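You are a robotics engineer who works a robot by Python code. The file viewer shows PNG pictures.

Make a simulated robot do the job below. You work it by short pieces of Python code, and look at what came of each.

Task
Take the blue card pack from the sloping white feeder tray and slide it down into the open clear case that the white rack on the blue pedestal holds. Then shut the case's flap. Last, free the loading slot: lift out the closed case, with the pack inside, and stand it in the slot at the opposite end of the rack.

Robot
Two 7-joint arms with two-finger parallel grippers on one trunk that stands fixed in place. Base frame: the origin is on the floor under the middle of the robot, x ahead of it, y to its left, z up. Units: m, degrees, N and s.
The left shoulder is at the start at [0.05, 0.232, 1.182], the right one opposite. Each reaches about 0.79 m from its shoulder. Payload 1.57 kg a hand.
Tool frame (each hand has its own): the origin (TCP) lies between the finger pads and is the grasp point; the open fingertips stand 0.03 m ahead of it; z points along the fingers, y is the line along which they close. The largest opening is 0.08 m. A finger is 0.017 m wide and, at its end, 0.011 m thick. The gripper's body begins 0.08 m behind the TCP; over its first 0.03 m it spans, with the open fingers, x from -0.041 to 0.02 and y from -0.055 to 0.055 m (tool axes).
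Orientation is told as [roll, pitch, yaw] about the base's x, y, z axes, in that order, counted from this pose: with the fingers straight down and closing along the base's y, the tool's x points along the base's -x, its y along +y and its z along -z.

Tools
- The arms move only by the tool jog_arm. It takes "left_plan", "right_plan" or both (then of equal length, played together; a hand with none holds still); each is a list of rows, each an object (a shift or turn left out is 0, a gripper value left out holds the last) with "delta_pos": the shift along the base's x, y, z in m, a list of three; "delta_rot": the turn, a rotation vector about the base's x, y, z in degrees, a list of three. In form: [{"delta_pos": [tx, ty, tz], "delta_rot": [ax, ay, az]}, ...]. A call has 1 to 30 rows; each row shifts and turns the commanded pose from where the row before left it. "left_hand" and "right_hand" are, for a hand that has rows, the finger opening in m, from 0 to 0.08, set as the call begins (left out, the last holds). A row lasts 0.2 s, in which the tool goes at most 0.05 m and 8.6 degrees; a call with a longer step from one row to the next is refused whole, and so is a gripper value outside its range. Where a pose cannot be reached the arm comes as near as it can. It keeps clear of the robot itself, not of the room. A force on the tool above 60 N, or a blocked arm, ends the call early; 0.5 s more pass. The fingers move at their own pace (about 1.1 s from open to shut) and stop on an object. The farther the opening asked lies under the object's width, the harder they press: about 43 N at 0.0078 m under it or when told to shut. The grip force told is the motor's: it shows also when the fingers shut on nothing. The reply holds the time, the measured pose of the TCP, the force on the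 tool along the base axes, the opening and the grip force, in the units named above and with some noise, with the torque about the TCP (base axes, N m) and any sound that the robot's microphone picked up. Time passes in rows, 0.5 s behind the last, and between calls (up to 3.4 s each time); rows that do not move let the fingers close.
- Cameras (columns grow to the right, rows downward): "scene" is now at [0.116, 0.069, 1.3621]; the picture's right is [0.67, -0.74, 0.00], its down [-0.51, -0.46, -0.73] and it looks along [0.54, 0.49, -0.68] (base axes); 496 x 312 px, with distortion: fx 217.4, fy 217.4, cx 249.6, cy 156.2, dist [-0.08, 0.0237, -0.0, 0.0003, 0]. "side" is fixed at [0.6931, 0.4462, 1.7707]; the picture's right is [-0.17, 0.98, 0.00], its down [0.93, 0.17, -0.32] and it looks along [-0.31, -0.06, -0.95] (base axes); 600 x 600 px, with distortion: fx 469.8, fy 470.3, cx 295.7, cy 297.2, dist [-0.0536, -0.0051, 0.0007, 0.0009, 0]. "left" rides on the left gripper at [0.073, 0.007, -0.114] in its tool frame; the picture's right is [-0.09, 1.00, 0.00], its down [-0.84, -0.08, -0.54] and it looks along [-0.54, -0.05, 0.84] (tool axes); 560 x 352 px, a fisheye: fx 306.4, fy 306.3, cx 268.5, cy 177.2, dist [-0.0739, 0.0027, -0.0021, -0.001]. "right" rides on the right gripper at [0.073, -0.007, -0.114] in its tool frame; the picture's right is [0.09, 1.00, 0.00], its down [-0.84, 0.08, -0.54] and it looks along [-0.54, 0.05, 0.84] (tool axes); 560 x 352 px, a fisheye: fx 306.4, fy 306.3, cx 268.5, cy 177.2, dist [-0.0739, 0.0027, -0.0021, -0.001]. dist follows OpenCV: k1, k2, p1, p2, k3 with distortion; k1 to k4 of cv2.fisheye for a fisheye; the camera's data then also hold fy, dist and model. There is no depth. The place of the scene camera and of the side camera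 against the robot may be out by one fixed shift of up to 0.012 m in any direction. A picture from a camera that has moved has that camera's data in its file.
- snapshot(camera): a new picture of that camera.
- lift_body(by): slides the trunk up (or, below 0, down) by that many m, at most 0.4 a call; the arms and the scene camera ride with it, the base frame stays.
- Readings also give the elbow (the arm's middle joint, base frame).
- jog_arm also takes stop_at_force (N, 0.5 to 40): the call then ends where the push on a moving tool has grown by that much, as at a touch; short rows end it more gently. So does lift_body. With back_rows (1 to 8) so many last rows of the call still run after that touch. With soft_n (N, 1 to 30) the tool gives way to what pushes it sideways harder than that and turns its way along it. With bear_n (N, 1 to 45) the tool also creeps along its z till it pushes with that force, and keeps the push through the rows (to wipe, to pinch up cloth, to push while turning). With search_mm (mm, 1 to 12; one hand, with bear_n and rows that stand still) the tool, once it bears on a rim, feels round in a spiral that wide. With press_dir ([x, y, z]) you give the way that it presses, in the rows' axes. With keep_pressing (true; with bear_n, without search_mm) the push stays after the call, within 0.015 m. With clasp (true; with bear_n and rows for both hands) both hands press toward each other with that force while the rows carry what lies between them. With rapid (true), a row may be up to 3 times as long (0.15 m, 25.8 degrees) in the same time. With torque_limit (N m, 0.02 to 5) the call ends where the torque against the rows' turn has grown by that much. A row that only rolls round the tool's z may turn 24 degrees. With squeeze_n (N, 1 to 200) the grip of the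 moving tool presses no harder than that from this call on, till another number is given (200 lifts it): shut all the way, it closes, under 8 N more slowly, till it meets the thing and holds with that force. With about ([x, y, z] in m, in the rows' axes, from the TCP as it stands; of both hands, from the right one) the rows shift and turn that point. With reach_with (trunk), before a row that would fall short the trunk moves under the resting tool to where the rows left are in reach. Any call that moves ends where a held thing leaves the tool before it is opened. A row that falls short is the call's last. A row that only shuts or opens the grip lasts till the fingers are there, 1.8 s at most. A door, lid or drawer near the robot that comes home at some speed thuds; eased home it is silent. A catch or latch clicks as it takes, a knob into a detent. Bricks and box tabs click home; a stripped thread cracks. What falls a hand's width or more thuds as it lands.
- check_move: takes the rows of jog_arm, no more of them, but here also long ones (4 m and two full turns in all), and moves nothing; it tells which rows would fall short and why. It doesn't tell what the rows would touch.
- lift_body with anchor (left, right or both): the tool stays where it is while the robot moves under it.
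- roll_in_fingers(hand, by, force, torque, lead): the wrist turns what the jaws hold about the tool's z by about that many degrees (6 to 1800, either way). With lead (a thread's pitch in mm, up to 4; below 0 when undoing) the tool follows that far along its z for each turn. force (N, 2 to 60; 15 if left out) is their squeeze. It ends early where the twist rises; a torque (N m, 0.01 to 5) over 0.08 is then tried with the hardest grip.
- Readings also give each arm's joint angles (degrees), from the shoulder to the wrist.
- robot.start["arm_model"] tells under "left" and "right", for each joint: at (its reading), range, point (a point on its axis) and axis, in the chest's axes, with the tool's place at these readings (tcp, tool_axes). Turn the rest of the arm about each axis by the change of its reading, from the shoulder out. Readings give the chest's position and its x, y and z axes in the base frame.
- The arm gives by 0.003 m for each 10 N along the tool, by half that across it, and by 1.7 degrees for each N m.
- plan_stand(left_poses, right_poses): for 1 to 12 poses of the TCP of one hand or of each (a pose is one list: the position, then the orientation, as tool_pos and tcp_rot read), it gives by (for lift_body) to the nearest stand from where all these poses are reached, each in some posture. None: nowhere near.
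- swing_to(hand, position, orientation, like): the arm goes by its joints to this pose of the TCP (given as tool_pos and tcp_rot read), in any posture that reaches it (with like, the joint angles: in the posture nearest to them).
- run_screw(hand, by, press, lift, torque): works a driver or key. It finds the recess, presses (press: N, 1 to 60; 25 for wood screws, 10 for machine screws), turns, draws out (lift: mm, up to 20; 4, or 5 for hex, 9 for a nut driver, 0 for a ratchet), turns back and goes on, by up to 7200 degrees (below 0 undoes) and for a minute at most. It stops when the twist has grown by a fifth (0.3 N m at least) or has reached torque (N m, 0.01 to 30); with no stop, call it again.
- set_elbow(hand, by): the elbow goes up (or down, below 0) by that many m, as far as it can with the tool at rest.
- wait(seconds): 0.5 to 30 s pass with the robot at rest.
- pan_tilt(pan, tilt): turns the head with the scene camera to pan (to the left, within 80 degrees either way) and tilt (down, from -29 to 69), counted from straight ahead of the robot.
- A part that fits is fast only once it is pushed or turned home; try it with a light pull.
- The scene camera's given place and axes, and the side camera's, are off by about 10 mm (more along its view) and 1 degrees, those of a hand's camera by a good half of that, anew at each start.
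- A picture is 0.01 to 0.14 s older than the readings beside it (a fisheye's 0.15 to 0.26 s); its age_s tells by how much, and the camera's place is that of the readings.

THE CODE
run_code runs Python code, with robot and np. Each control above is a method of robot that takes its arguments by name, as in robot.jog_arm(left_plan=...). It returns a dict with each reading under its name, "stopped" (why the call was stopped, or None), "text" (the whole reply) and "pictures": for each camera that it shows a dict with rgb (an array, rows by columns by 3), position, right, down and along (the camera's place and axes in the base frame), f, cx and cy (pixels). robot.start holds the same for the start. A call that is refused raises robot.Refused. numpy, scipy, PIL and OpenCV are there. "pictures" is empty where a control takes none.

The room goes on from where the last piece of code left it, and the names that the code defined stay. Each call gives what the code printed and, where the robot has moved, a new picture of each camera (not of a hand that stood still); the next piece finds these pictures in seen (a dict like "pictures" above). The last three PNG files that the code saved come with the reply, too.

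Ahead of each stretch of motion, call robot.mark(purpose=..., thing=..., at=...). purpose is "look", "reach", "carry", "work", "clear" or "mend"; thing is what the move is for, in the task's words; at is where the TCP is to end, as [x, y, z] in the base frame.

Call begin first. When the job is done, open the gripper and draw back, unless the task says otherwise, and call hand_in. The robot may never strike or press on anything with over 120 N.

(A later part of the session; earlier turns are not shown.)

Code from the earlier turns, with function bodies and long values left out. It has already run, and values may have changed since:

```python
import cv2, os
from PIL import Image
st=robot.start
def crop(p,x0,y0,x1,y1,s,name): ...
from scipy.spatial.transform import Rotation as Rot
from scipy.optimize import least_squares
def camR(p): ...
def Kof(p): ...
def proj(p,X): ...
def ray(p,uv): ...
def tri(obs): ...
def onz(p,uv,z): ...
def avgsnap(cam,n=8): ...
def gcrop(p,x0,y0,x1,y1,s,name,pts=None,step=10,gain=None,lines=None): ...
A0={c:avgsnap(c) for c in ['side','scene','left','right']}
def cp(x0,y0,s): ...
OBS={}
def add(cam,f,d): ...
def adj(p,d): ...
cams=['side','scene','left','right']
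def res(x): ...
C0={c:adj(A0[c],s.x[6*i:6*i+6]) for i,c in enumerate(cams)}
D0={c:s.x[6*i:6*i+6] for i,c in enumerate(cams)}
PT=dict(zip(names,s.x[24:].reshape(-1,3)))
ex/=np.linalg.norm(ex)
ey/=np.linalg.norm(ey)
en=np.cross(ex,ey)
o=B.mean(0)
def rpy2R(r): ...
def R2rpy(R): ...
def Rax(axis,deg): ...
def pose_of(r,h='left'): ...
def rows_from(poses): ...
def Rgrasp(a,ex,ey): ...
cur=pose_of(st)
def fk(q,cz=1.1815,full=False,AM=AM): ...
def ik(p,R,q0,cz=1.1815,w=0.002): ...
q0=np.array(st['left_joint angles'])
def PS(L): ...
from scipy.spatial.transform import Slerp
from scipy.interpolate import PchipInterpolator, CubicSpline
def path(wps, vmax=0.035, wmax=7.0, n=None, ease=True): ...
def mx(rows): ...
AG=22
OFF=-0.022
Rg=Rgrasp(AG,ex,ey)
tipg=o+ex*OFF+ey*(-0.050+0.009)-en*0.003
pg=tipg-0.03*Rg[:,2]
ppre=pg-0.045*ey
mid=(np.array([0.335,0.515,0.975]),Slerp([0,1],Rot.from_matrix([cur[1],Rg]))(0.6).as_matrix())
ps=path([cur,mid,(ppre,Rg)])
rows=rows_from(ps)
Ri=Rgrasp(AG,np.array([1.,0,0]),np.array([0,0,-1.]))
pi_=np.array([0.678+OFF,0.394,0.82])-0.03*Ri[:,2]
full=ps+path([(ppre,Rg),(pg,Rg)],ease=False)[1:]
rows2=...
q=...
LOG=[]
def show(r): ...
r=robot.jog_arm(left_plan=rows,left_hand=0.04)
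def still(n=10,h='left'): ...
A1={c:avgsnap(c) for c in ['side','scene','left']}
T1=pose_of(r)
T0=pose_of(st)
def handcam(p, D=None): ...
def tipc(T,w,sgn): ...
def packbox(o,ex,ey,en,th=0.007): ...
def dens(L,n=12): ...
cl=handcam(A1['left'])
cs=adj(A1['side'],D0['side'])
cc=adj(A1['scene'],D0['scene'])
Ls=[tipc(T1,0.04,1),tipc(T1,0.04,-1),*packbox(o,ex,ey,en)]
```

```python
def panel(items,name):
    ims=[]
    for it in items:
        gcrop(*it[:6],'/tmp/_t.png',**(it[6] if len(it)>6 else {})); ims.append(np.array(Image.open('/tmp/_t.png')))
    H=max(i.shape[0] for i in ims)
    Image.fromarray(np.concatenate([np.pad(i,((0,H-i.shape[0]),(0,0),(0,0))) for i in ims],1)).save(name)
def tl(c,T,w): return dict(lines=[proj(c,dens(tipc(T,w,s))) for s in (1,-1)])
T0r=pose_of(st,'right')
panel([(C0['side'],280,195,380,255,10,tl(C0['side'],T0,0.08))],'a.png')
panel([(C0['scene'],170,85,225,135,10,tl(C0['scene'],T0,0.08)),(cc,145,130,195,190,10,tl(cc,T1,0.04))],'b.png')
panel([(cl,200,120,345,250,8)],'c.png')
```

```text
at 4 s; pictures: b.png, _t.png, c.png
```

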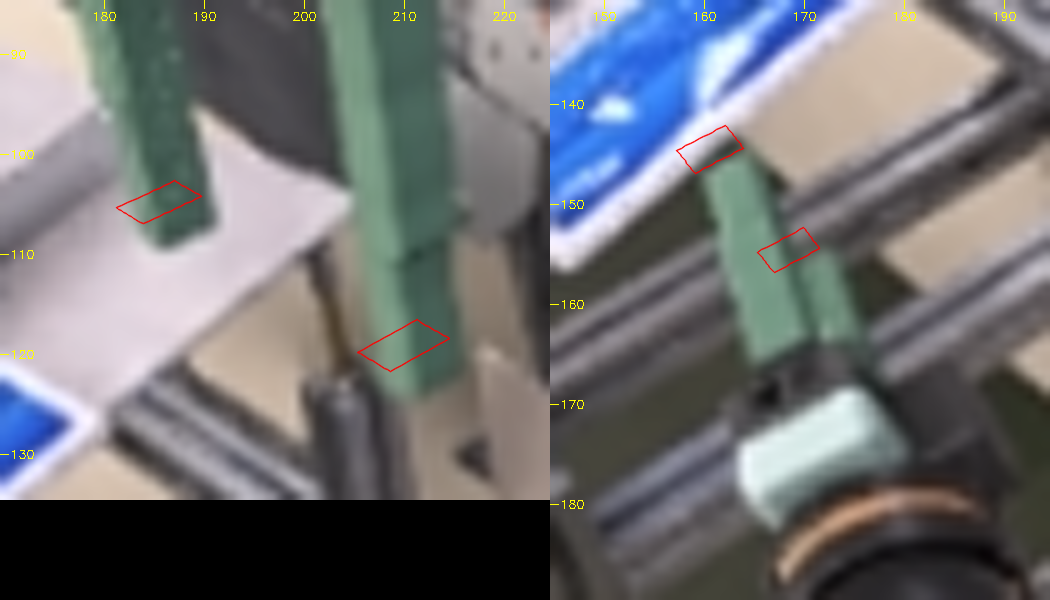

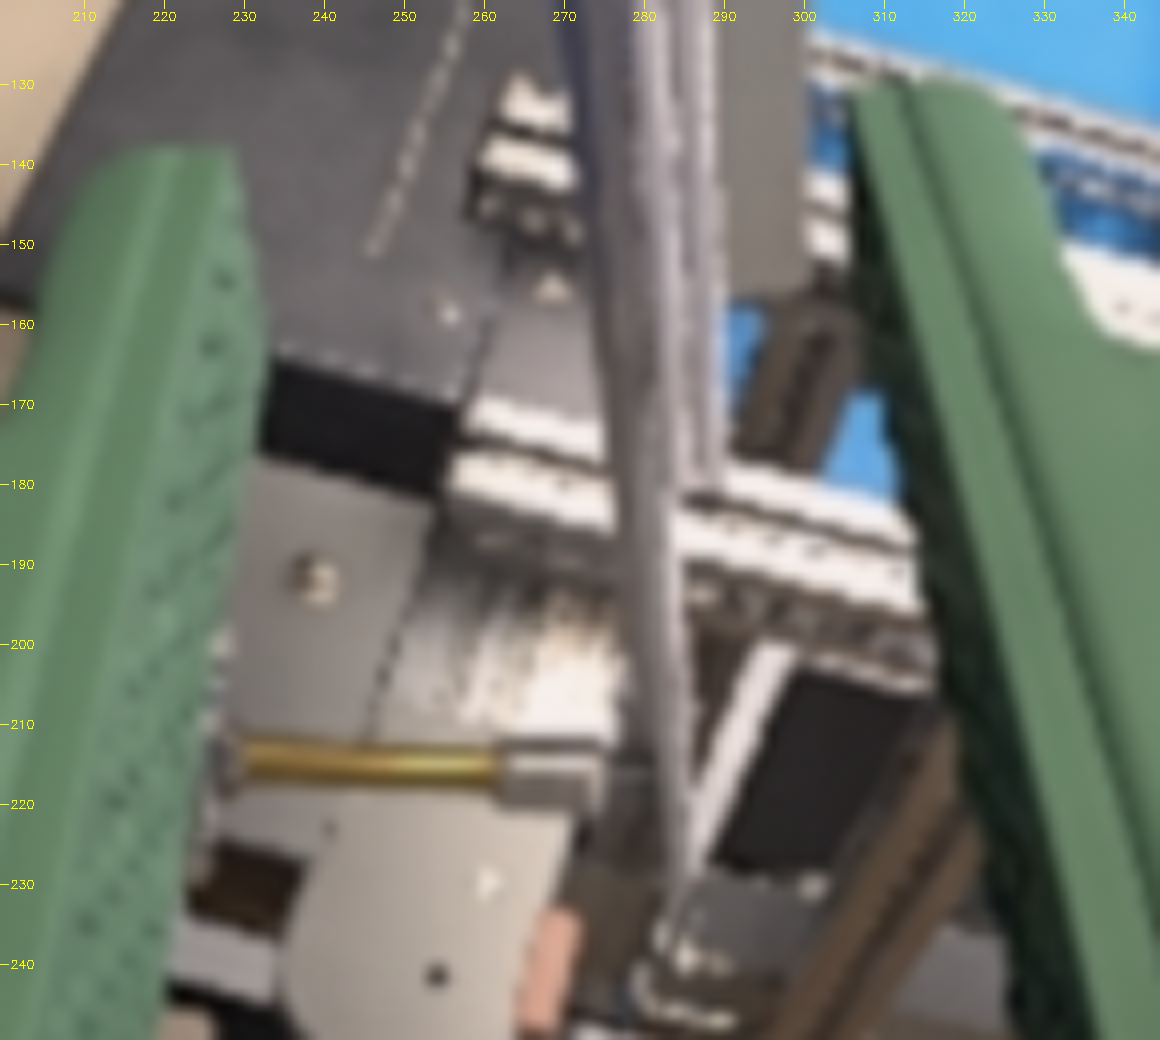

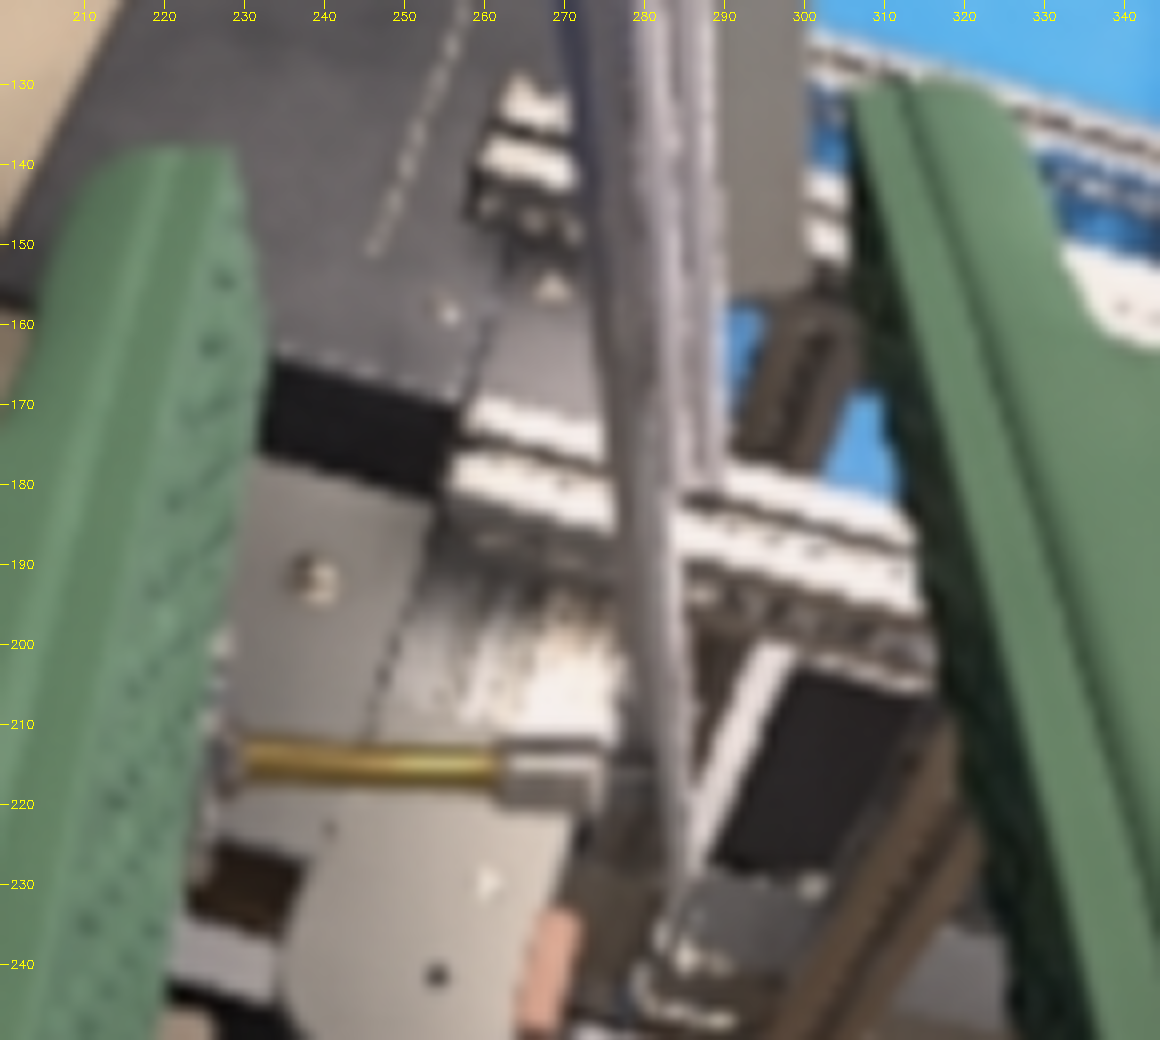

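```python
def gimg(p,x0,y0,x1,y1,s,pts=None,step=10,gain=None,lines=None,th=1):
    im=p['rgb'][y0:y1,x0:x1]
    if gain is not None:
        im=np.clip((im.astype(float)-gain[0])*255/(gain[1]-gain[0]),0,255).astype(np.uint8)
    im=cv2.resize(im,None,fx=s,fy=s,interpolation=cv2.INTER_CUBIC).copy()
    f=lambda u,v:(int(round((u-x0+.5)*s-.5)),int(round((v-y0+.5)*s-.5)))
    if step:
        for u in range((x0//step+1)*step,x1,step):
            a=f(u,y0)[0]; cv2.line(im,(a,0),(a,8),(255,255,0),1); cv2.putText(im,str(u),(a-12,20),0,0.4,(255,255,0),1)
        for v in range((y0//step+1)*step,y1,step):
            a=f(x0,v)[1]; cv2.line(im,(0,a),(8,a),(255,255,0),1); cv2.putText(im,str(v),(10,a+4),0,0.4,(255,255,0),1)
    if pts is not None:
        for u,v in pts: cv2.drawMarker(im,f(u,v),(255,0,0),cv2.MARKER_CROSS,9,1)
    if lines is not None:
        for L in lines: cv2.polylines(im,[np.array([f(u,v) for u,v in L],np.int32)],False,(255,0,0),th,cv2.LINE_AA)
    return im
def gcrop(p,x0,y0,x1,y1,s,name,**k): Image.fromarray(gimg(p,x0,y0,x1,y1,s,**k)).save(name)
def panel(items,name):
    ims=[gimg(*it[:6],**(it[6] if len(it)>6 else {})) for it in items]
    H=max(i.shape[0] for i in ims)
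    Image.fromarray(np.concatenate([np.pad(i,((0,H-i.shape[0]),(0,0),(0,0))) for i in ims],1)).save(name)
panel([(C0['side'],280,195,380,255,10,tl(C0['side'],T0,0.08))],'a.png')
panel([(C0['side'],10,135,120,200,10,tl(C0['side'],T0r,0.08))],'b.png')
panel([(C0['left'],160,125,210,185,10,tl(C0['left'],T0,0.08)),(C0['left'],330,115,380,175,10,tl(C0['left'],T0,0.08))],'c.png')
```

```text
at 4 s; pictures: a.png, b.png, c.png
```

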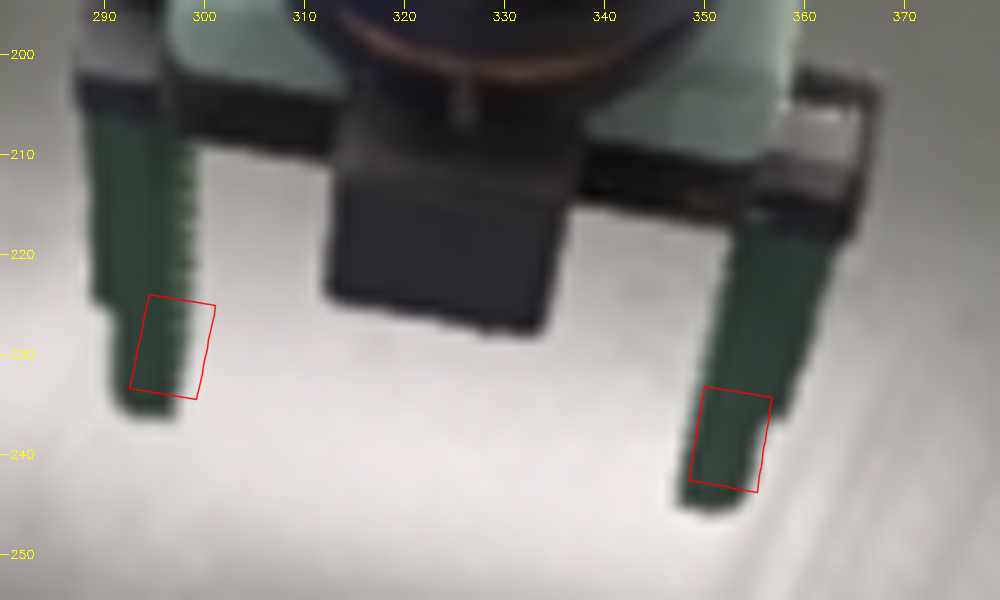

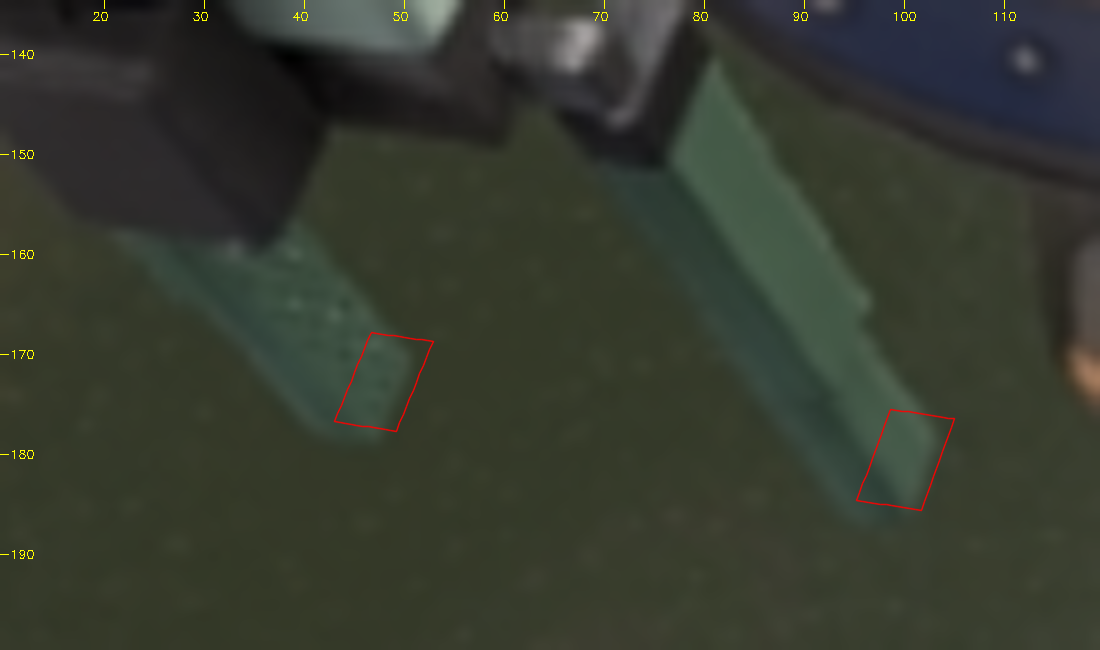

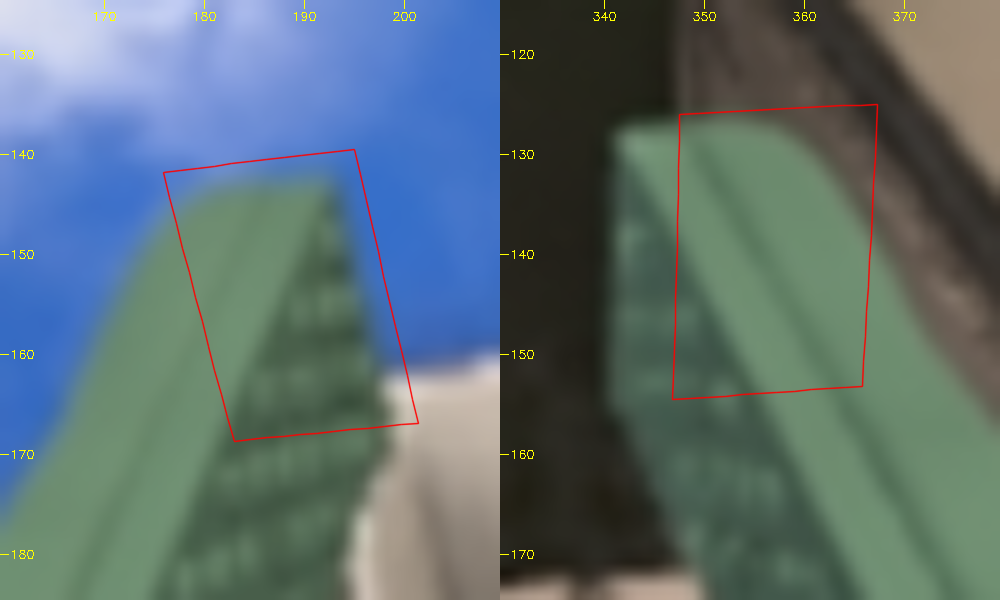

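```python
for T,p in ((T0,A0['left']),(T1,A1['left'])):
    print(T[1].T@(p['position']-T[0]),(camR(p)@T[1]).ravel())
def adjc(p,d):
    R=camR(p); q=dict(p); q['position']=p['position']+R.T@d[:3]
    q['right'],q['down'],q['along']=Rot.from_rotvec(d[3:6]).as_matrix()@R; return q
VIEWS={'side':('side',A0['side']),'scene':('scene',A0['scene']),'left':('left',A0['left']),'right':('right',A0['right']),'left1':('left',A1['left'])}
f=cp(230,0,9)
OBS['kNR']['left1']=f(466,190)
f=cp(200,120,8)
OBS['kFR']['left1']=f(727,484)
OBS['tFR']['left1']=f(695,868)
# finger sightings: (view, pose, width, finger sign, x sign, uv)
FO=[]
f=cp(200,120,8); FO+=[('left1',T1,0.04,-1,1,f(233,146)),('left1',T1,0.04,-1,-1,f(271,350)),('left1',T1,0.04,1,1,f(851,88))]
f=cp(160,125,10); FO+=[('left',T0,0.08,-1,1,f(333,176))]
f=cp(330,115,10); FO+=[('left',T0,0.08,1,1,f(113,131)),('left',T0,0.08,1,-1,f(107,405))]
f=cp(280,195,10); FO+=[('side',T0,0.08,-1,-1,f(174,420)),('side',T0,0.08,1,-1,f(677,506))]
f=cp(10,135,10); FO+=[('side',T0r,0.08,-1,-1,f(380,446)),('side',T0r,0.08,-1,1,f(412,352)),('side',T0r,0.08,1,-1,f(850,522))]
f=cp(345,230,9); FO+=[('side',T1,0.04,-1,1,f(533,472)),('side',T1,0.04,-1,-1,f(499,530)),('side',T1,0.04,1,-1,f(568,422))]
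f=cp(170,85,10); FO+=[('scene',T0,0.08,1,1,f(167,251)),('scene',T0,0.08,1,-1,f(217,227))]
f=cp(150,60,4); FO+=[('right',T0r,0.08,-1,1,f(132,266)),('right',T0r,0.08,1,1,f(729,316))]
f=cp(215,110,5); FO+=[('scene',T0r,0.08,1,1,f(741,437)),('scene',T0r,0.08,-1,1,f(1083,625))]
SIG={}
def BA(verbose=True,extra=None):
    global DC,PT,FP,DV
    names=[n for n in OBS if len(OBS[n])>=2]
    hv=[v for v in VIEWS if VIEWS[v][0] in('left','right')]
    X0=np.array([PT[n] if n in PT else tri([(adjc(VIEWS[v][1],DC[VIEWS[v][0]]),uv) for v,uv in OBS[n].items()])[0] for n in names])
    flat=[i for i,n in enumerate(names) if n[0] in 'phs' and n not in('pNL','pNR')]
    nb=27+6*len(hv)
    byv={v:[(i,OBS[n][v],SIG.get(n,0.4)) for i,n in enumerate(names) if v in OBS[n]] for v in VIEWS}
    def cams_(x):
        C={}
        for v,(c,p) in VIEWS.items():
            d=x[6*cams.index(c):6*cams.index(c)+6].copy()
            if v in hv: d+=x[27+6*hv.index(v):33+6*hv.index(v)]
            C[v]=adjc(p,d)
        return C
    def fpt(x,T,w,s,sx): return T[0]+T[1]@np.array([sx*(0.0075+x[24]),s*(w+x[25])/2,0.03+x[26]])
    def res(x):
        C=cams_(x); X=x[nb:].reshape(-1,3); r=[]
        for v,L in byv.items():
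            if L: r.append(((proj(C[v],X[[l[0] for l in L]])-np.array([l[1] for l in L]))/np.array([l[2] for l in L])[:,None]).ravel())
        for v,T,w,s_,sx,uv in FO: r.append((proj(C[v],fpt(x,T,w,s_,sx))[0]-uv)/(1.0 if v in hv else 0.6))
        for i,c in enumerate(cams):
            sp,sr=(np.array([0.012,0.012,0.018]),0.015) if i<2 else (np.array([0.005,0.005,0.008]),0.009)
            r.append(x[6*i:6*i+3]/sp); r.append(x[6*i+3:6*i+6]/sr)
        r.append(x[24:27]/[0.001,0.001,0.001])
        r.append(x[27:nb]/np.tile([0.0004]*3+[0.001]*3,len(hv)))
        r.append((X[flat,2]-X[flat,2].mean())/0.001)
        if extra: r.append(extra(dict(zip(names,X)),C))
        return np.concatenate(r)
    x0=np.r_[np.concatenate([DC[c] for c in cams]),np.zeros(nb-24),X0.ravel()]
    s=least_squares(res,x0,loss='soft_l1',x_scale=0.01,max_nfev=40)
    DC={c:s.x[6*i:6*i+6] for i,c in enumerate(cams)}; FP=s.x[24:27]; PT.update(dict(zip(names,s.x[nb:].reshape(-1,3))))
    C=cams_(s.x); sd=np.sqrt(np.diag(np.linalg.inv(s.jac.T@s.jac)))
    if verbose:
        for i,c in enumerate(cams): print(c,DC[c][:3],np.degrees(DC[c][3:]),'sd',sd[6*i:6*i+3],np.degrees(sd[6*i+3:6*i+6]))
        print('finger',FP,'cost',s.cost)
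        for i,n in enumerate(names): print(n,PT[n],'sd',sd[nb+3*i:nb+3*i+3],{v:np.round(proj(C[v],PT[n])[0]-uv,1).tolist() for v,uv in OBS[n].items()})
        print([(v,np.round(proj(C[v],fpt(s.x,T,w,s_,sx))[0]-uv,1).tolist()) for v,T,w,s_,sx,uv in FO])
    return C
DC={c:np.zeros(6) for c in cams}
SIG.update(kNR=0.7,kFR=0.7,tFR=0.8,kFL=0.7,pNL=0.8)
CV=BA()
```

```text
[ 0.074   0.0054 -0.1137] [-0.0913  0.9958  0.0004 -0.8371 -0.0766 -0.5417 -0.5394 -0.0498  0.8406]
[ 0.0732  0.0059 -0.1139] [-0.0922  0.9957 -0.0001 -0.8368 -0.0775 -0.542  -0.5397 -0.0499  0.8404]
side [ 0.0017 -0.0002 -0.004 ] [-0.1123 -0.1227  0.4888] sd [0.0028 0.0042 0.0013] [0.2862 0.1819 0.1108]
scene [ 0.0072  0.0053 -0.0014] [0.4433 0.0504 0.1901] sd [0.0014 0.0019 0.0011] [0.2165 0.1246 0.1794]
left [ 0.     -0.0002 -0.0069] [ 0.3018 -0.4093 -0.5237] sd [0.0007 0.0009 0.001 ] [0.2165 0.1673 0.1947]
right [ 0.0047 -0.0017 -0.0045] [ 0.6418 -0.8398  0.0257] sd [0.0008 0.0011 0.0016] [0.2394 0.1568 0.1655]
finger [ 0.0006  0.0017 -0.0003] cost 35.86584759841363
pNR [ 0.4379 -0.1617  0.707 ] sd [0.0021 0.0026 0.0051] {'side': [0.1, -0.0], 'right': [-0.1, 0.0]}
pNL [0.4378 0.4568 0.7015] sd [0.002  0.0024 0.0042] {'side': [-0.5, 0.4], 'scene': [-0.8, -0.4], 'right': [0.1, -0.3]}
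hA [0.6934 0.0796 0.7054] sd [0.0021 0.0014 0.0036] {'side': [-0.1, 0.1], 'scene': [0.0, -0.1], 'right': [0.1, -0.4]}
hB [0.8527 0.0802 0.7055] sd [0.0027 0.0016 0.0038] {'side': [-0.0, 0.1], 'right': [0.0, -0.3]}
hC [0.8523 0.2393 0.7057] sd [0.0025 0.0014 0.0037] {'side': [0.1, 0.1], 'scene': [0.1, 0.1], 'right': [-0.2, -0.3], 'left': [0.0, 0.0]}
hD [0.8171 0.2702 0.7052] sd [0.0023 0.0013 0.0037] {'side': [0.3, -0.0], 'scene': [0.2, 0.0], 'right': [-0.2, 0.1], 'left': [-0.0, -0.0]}
sNR [ 0.7026 -0.0766  0.7051] sd [0.0024 0.0019 0.0037] {'side': [0.0, 0.0], 'scene': [0.1, -0.2], 'right': [-0.0, -0.2]}
sNL [ 0.7016 -0.0301  0.7052] sd [0.0023 0.0018 0.0037] {'side': [-0.2, 0.0], 'scene': [-0.3, 0.4], 'right': [0.1, 0.1]}
sFL [ 0.9131 -0.0296  0.7043] sd [0.0031 0.002  0.0039] {'side': [-0.1, -0.2], 'scene': [-0.4, -0.2], 'right': [-0.1, 0.8]}
sFR [ 0.9132 -0.0771  0.7044] sd [0.0032 0.0022 0.0039] {'side': [0.0, -0.2], 'scene': [0.3, -0.1], 'right': [0.2, 0.4]}
rNR [0.5704 0.221  0.7115] sd [0.0018 0.0012 0.0034] {'side': [0.0, -0.0], 'scene': [0.1, 0.0]}
rNL [0.5701 0.4404 0.707 ] sd [0.0015 0.0012 0.003 ] {'side': [0.1, -0.1], 'scene': [-0.2, 0.4], 'right': [-0.1, 0.1], 'left': [-0.0, 0.1]}
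rFL [0.7685 0.4411 0.7116] sd [0.002  0.0014 0.0036] {'side': [0.0, 0.0], 'left': [-0.0, 0.0]}
rFR [0.768  0.2228 0.7139] sd [0.0021 0.0013 0.0036] {'side': [-0.2, 0.1], 'scene': [-0.0, -0.5], 'right': [0.1, -0.3], 'left': [-0.0, -0.0]}
pFR [ 1.05   -0.1629  0.7051] sd [0.0048 0.0029 0.0038] {'scene': [0.2, 0.1], 'right': [0.2, 0.0]}
bNR [0.269  0.6576 0.8855] sd [0.001  0.0014 0.0019] {'left': [0.1, -0.1], 'side': [0.1, -0.1], 'scene': [0.5, 0.0]}
bNL [0.2678 0.7377 0.8778] sd [0.0011 0.0016 0.002 ] {'left': [-0.0, 0.0], 'side': [-0.1, 0.1], 'scene': [-0.6, -0.1]}
bFL [0.4021 0.7408 0.9094] sd [0.001  0.0014 0.0017] {'left': [-0.0, 0.1], 'side': [0.1, -0.1], 'scene': [-0.1, 0.2]}
bFR [0.4023 0.6616 0.9161] sd [0.0009 0.0012 0.0017] {'left': [-0.0, 0.1], 'side': [0.2, -0.2], 'scene': [0.4, 0.2]}
kFR [0.4093 0.6539 0.9172] sd [0.0011 0.0011 0.0008] {'left': [0.5, -0.3], 'side': [0.8, -0.2], 'scene': [0.6, 0.4], 'left1': [-0.1, 0.5]}
kFL [0.4086 0.7638 0.9093] sd [0.0013 0.0019 0.0023] {'left': [-0.1, 0.0], 'side': [-0.1, 0.2], 'scene': [-0.9, -0.2]}
kNR [0.2601 0.6465 0.8823] sd [0.0008 0.0015 0.0005] {'side': [-0.1, 0.1], 'scene': [-0.6, 0.1], 'left1': [-0.0, 0.1]}
tNR [0.2036 0.6602 0.8644] sd [0.0013 0.0015 0.0022] {'scene': [-0.1, -0.0], 'side': [-0.1, 0.1]}
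tNL [0.1999 0.9853 0.8378] sd [0.0018 0.0028 0.0029] {'scene': [-0.4, -0.1], 'side': [-0.1, 0.1]}
tFR [0.541  0.6721 0.94  ] sd [0.0014 0.0015 0.0012] {'scene': [0.4, 0.3], 'side': [2.1, -0.0], 'left': [0.2, -0.4], 'left1': [-0.0, 1.3]}
cNtL [0.5912 0.4077 0.8276] sd [0.0017 0.001  0.0026] {'left': [-0.0, -0.4], 'scene': [0.1, 0.0], 'right': [0.0, 0.8]}
cFtL [0.7497 0.4079 0.827 ] sd [0.0039 0.0013 0.0041] {'left': [0.0, 0.1], 'scene': [-0.1, 0.3]}
fN [0.5898 0.3792 0.8274] sd [0.0012 0.001  0.0022] {'left': [-0.1, 0.0], 'side': [0.5, -0.0], 'scene': [0.6, 0.1]}
fF [0.7488 0.3791 0.8315] sd [0.0015 0.0012 0.0027] {'left': [0.3, -0.2], 'side': [-0.4, -0.0], 'scene': [0.0, -0.3]}
[('left1', [-0.1, -0.7]), ('left1', [-0.3, -0.5]), ('left1', [-0.5, -0.5]), ('left', [0.3, 0.2]), ('left', [0.1, 1.2]), ('left', [0.3, -0.2]), ('side', [-0.1, 0.5]), ('side', [-0.4, 0.4]), ('side', [-0.2, -0.2]), ('side', [0.1, 0.6]), ('side', [-0.1, -0.5]), ('side', [-0.4, 0.1]), ('side', [0.3, -1.0]), ('side', [-0.5, -0.1]), ('scene', [0.1, -0.2]), ('scene', [0.7, -0.4]), ('right', [-0.1, -0.1]), ('right', [0.1, -0.2]), ('scene', [0.2, -0.5]), ('scene', [-0.8, 0.5])]
at 4 s; pictures: none, as the robot has not moved
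```

```python
f9=cp(230,0,9); f8=cp(200,120,8)
def packmodel(x):
    R=Rot.from_rotvec(x[3:6]).as_matrix()@np.c_[ex,ey,en]; c=x[:3]
    L,W,th,bx,b0,b1=x[6:12]
    m=dict(kNR=(-L/2,0,0),kFR=(L/2,0,0),kFL=(L/2,W,0),bNR=(-bx,b0,0),bFR=(bx,b0,0),bNL=(-bx,b1,0),bFL=(bx,b1,0),uNR=(-L/2,0,-th),uFR=(L/2,0,-th))
    return {k:c+R@np.array(v) for k,v in m.items()},R
PO=[(k,v,uv) for k in ['kNR','kFR','kFL','bNR','bFR','bNL','bFL'] for v,uv in OBS[k].items()]+[('uNR','left1',f9(355,194)),('uFR','left1',f8(672,490))]
def rp(x):
    m,R=packmodel(x); return np.concatenate([(proj(CV[v],m[k])[0]-uv)/(0.4 if k[0]=='b' or v=='left1' else 0.8) for k,v,uv in PO])
s=least_squares(rp,np.r_[(PT['kNR']+PT['kFR'])/2,0,0,0,0.152,0.112,0.0063,0.069,0.009,0.09],loss='soft_l1',x_scale=0.01)
m,Rp=packmodel(s.x); print(s.x,Rp.T); print([(k,v,np.round(proj(CV[v],m[k])[0]-uv,1).tolist()) for k,v,uv in PO])
cP=s.x[:3].copy(); PL,PW,PTH=s.x[6:9]; PKX=s.x.copy()
for k in ['tNR','tFR','tNL']: print(k,Rp.T@(PT[k]-cP))
# tray edge from the side picture on the tray's top plane
def onplane(p,uv,c,n):
    v=ray(p,uv); return p['position']+v*((c-p['position'])@n)/(v@n)
for uv in [(431.7,245),(432.3,330),(432.0,345),(431.5,388)]:
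    print(uv,Rp.T@(onplane(CV['side'],uv,cP-Rp[:,2]*PTH,Rp[:,2])-cP))
for uv in [(446.3,115),(446.0,129),(443,203)]:
    print(uv,Rp.T@(onplane(CV['left'],uv,cP-Rp[:,2]*PTH,Rp[:,2])-cP))
print('tip now in pack frame',Rp.T@(T1[0]+0.03*T1[1][:,2]-cP), Rp.T@T1[1])
def pbox(c,R,L=PL,W=PW,th=PTH):
    a=[c+R@np.array([u,v,0]) for u,v in((-L/2,0),(L/2,0),(L/2,W),(-L/2,W),(-L/2,0))]; return a,[x-R[:,2]*th for x in a]
gcrop(CV['left1'],230,0,330,240,5,'a.png',lines=[proj(CV['left1'],dens(L)) for L in pbox(cP,Rp)])
gcrop(CV['side'],415,235,500,400,7,'b.png',lines=[proj(CV['side'],dens(L)) for L in pbox(cP,Rp)])
```

```text
[ 0.3355  0.6523  0.9     0.0234 -0.0005  0.0051  0.1517  0.1098  0.0065  0.0689  0.008   0.087 ] [[ 0.9728  0.0238  0.2303]
 [-0.0073  0.9974 -0.0723]
 [-0.2314  0.0686  0.9704]]
[('kNR', 'side', [1.8, 1.1]), ('kNR', 'scene', [-0.8, -0.8]), ('kNR', 'left1', [-0.1, -0.2]), ('kFR', 'left', [0.7, -0.2]), ('kFR', 'side', [1.0, -0.2]), ('kFR', 'scene', [0.6, 0.3]), ('kFR', 'left1', [0.2, 0.3]), ('kFL', 'left', [-0.1, 0.0]), ('kFL', 'side', [-0.1, 0.1]), ('kFL', 'scene', [-0.9, -0.2]), ('bNR', 'left', [-0.0, -0.4]), ('bNR', 'side', [0.4, 0.2]), ('bNR', 'scene', [0.3, 0.4]), ('bFR', 'left', [-0.1, -0.0]), ('bFR', 'side', [0.3, 0.0]), ('bFR', 'scene', [0.4, 0.4]), ('bNL', 'left', [-0.1, 0.1]), ('bNL', 'side', [-0.2, 0.2]), ('bNL', 'scene', [-0.5, -0.1]), ('bFL', 'left', [0.1, 0.0]), ('bFL', 'side', [0.1, -0.2]), ('bFL', 'scene', [-0.2, 0.2]), ('uNR', 'left1', [0.2, 0.2]), ('uFR', 'left1', [-0.2, 0.0])]
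tNR [-0.1364  0.0113 -0.0034]
tFR [ 0.2096  0.0153 -0.0074]
tNL [-0.1384  0.3375 -0.0061]
(431.7, 245) [-0.1184  0.0114 -0.0065]
(432.3, 330) [ 0.0891  0.0123 -0.0065]
(432.0, 345) [ 0.1212  0.0117 -0.0065]
(431.5, 388) [ 0.207   0.0111 -0.0065]
(446.3, 115) [ 0.0806  0.0108 -0.0065]
(446.0, 129) [ 0.0996  0.0103 -0.0065]
(443, 203) [ 0.2086  0.0142 -0.0065]
tip now in pack frame [-0.0202 -0.0417 -0.0126] [[-0.9281 -0.0015  0.3724]
 [ 0.3723  0.0232  0.9278]
 [-0.0101  0.9997 -0.021 ]]
at 4 s; pictures: a.png, b.png
```

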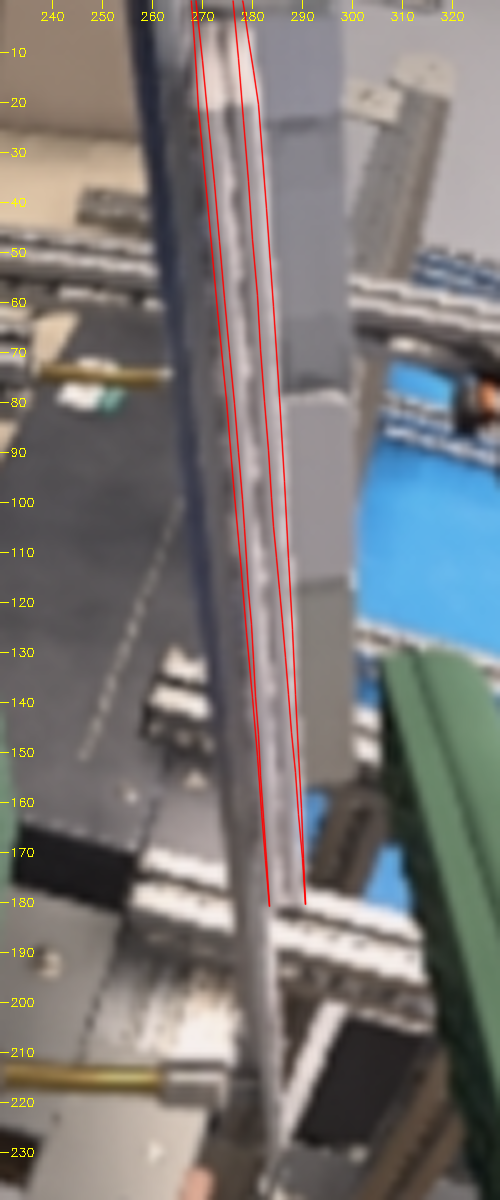

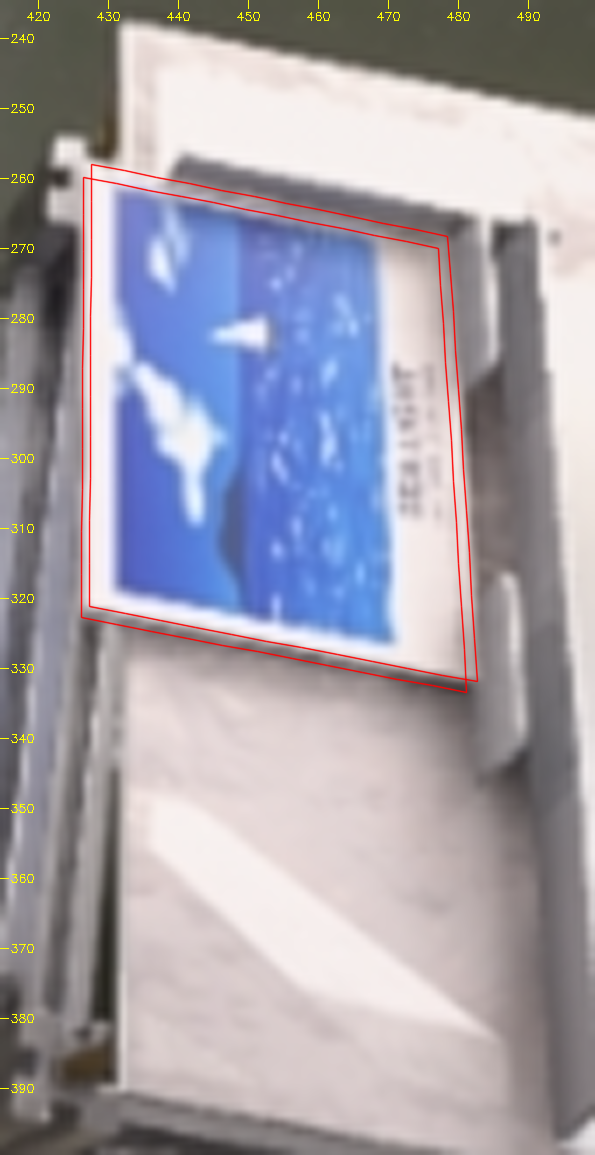

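```python
AG=16;OFF=-0.038
Rg=Rgrasp(AG,Rp[:,0],Rp[:,1]); tipg=cP+Rp@np.array([OFF,0.0078,-0.0026]); pg=tipg-0.03*Rg[:,2]
cur=T1
w1=(pg-0.02*Rp[:,1],Rg)
rows=rows_from(path([cur,w1,(pg,Rg)],vmax=0.012,wmax=3)); print(mx(rows),pg,R2rpy(Rg))
print(robot.check_move(left_plan=rows)['text'])
robot.mark(purpose='reach',thing='blue card pack',at=[float(v) for v in pg])
r=robot.jog_arm(left_plan=rows,left_hand=0.028); show(r); LOG.append(r)
T2=pose_of(r)
A2={c:avgsnap(c) for c in ['side','left']}
print('tip in pack frame',Rp.T@(T2[0]+0.03*T2[1][:,2]-cP))
c2=adjc(A2['left'],DC['left']); s2=adjc(A2['side'],DC['side'])
gcrop(c2,215,0,335,240,5,'a.png',lines=[proj(c2,dens(L)) for L in pbox(cP,Rp)])
panel([(s2,400,245,450,305,12),(s2,400,245,450,305,12,dict(lines=[proj(s2,dens(L)) for L in [*pbox(cP,Rp),tipc(T2,0.028,1),tipc(T2,0.028,-1)]]))],'b.png')
```

```text
(7, np.float64(0.0106), np.float64(1.85)) [0.2912 0.6301 0.8883] [ 89.6448 -13.9618 -15.051 ]
every row is in reach
stopped: None
  time_s 5.7
  left_tool_pos [0.291, 0.6315, 0.8892]
  left_tcp_rot [89.8, -14.0, -15.1]
  left_contact_force [-0.3, 0.1, -0.3]
  left_moment [-0.01, 0.02, -0.02]
  left_width 0.0279
  left_grip_force 0.1
  left_joint angles [-22.7, 67.0, -20.5, 101.2, -31.7, -95.9, 49.4]
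  left_elbow [0.0206, 0.4991, 1.0638]
  chest position [0.0001, -0.0003, 1.182]
  ["left joints allow a turn about the tool's z of: [230.0, -160.0]"]
tip in pack frame [-0.038   0.0091 -0.0015]
at 6 s; pictures: scene, left, side, a.png, b.png
```

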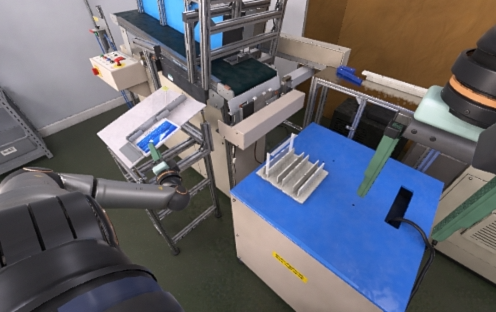

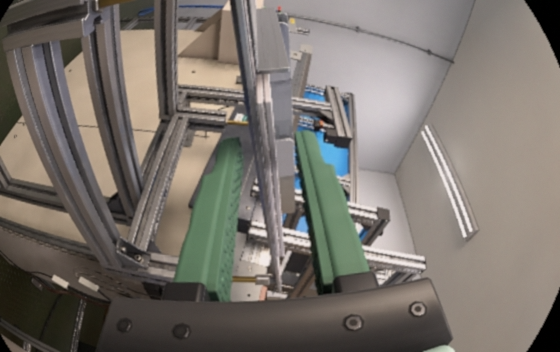

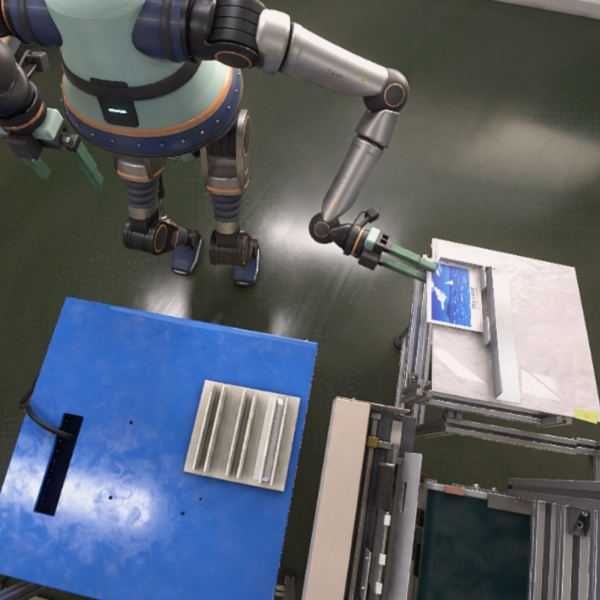

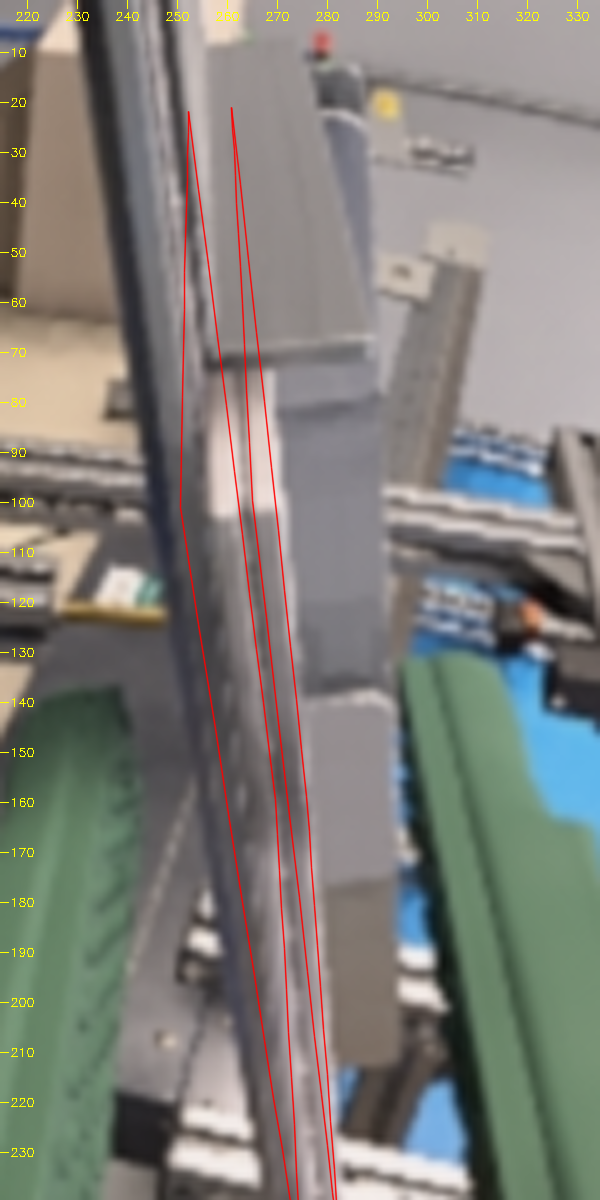

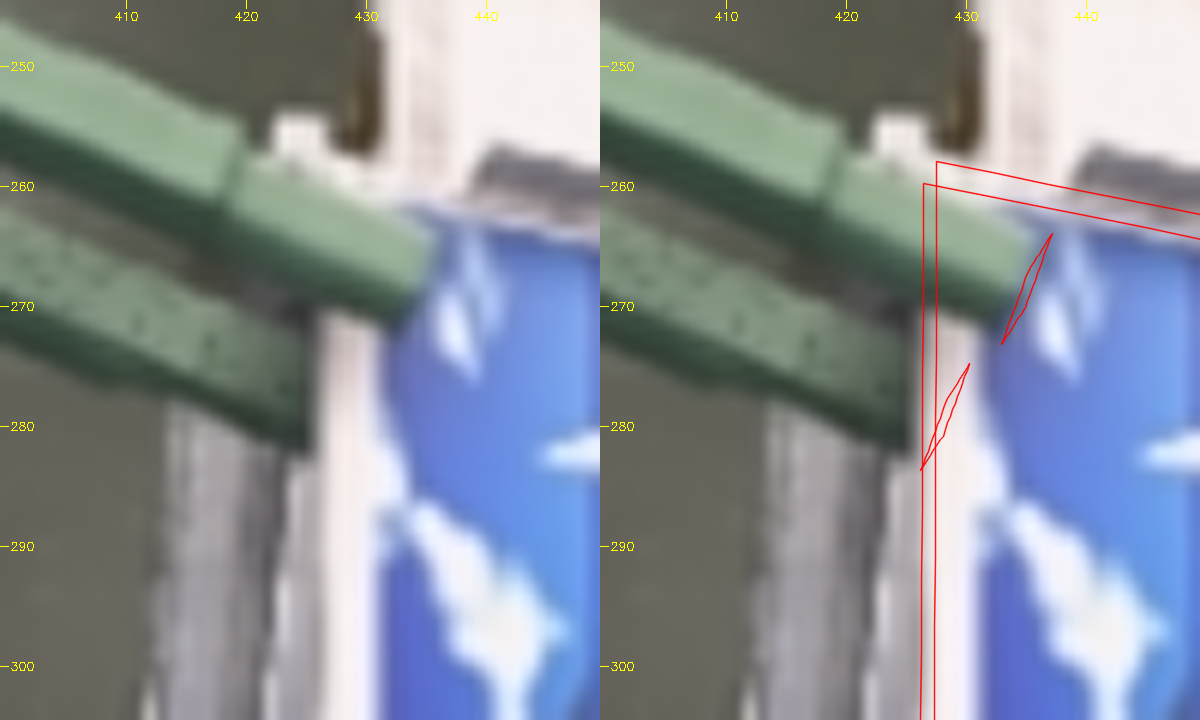

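```python
for T,p in ((T0,A0['left']),(T1,A1['left']),(T2,A2['left']),(T2,seen['left'])):
    print(T[1].T@(p['position']-T[0]),(camR(p)@T[1]).ravel(),p['age_s'])
for rr in (st,LOG[0],LOG[1]):
    P_,R_=fk(np.array(rr['left_joint angles']),rr['chest position'][2]); print(P_-rr['left_tool_pos'],R2rpy(R_)-rr['left_tcp_rot'])
gcrop(c2,225,60,315,170,10,'a.png')
gcrop(c2,240,200,320,305,10,'b.png',lines=[proj(c2,dens(L)) for L in pbox(cP,Rp)])
d=np.abs(seen['left']['rgb'].astype(int)-A2['left']['rgb'].astype(int)); print(d.mean())
print(cv2.phaseCorrelate(seen['left']['rgb'][:120,200:330].mean(2),A2['left']['rgb'][:120,200:330].mean(2)))
```

```text
[ 0.074   0.0054 -0.1137] [-0.0913  0.9958  0.0004 -0.8371 -0.0766 -0.5417 -0.5394 -0.0498  0.8406] 0.187
[ 0.0732  0.0059 -0.1139] [-0.0922  0.9957 -0.0001 -0.8368 -0.0775 -0.542  -0.5397 -0.0499  0.8404] 0.189
[ 0.0737  0.0056 -0.1143] [-0.0924  0.9957  0.0007 -0.8363 -0.0772 -0.5428 -0.5405 -0.0508  0.8398] 0.197
[ 0.0737  0.0056 -0.1143] [-0.0924  0.9957  0.0007 -0.8363 -0.0772 -0.5428 -0.5405 -0.0508  0.8398] 0.197
[-0.0005 -0.0001 -0.0005] [-0.0005 -0.0648  0.0703]
[0.0007 0.0004 0.0002] [ 0.0974  0.0126 -0.0011]
[-0.0006 -0.0001 -0.001 ] [ 0.0119  0.0398 -0.0178]
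2.2939901244588743
((0.5159582977527606, -0.016745590348890005), 1.0021062136965653)
at 6 s; pictures: a.png, b.png
```

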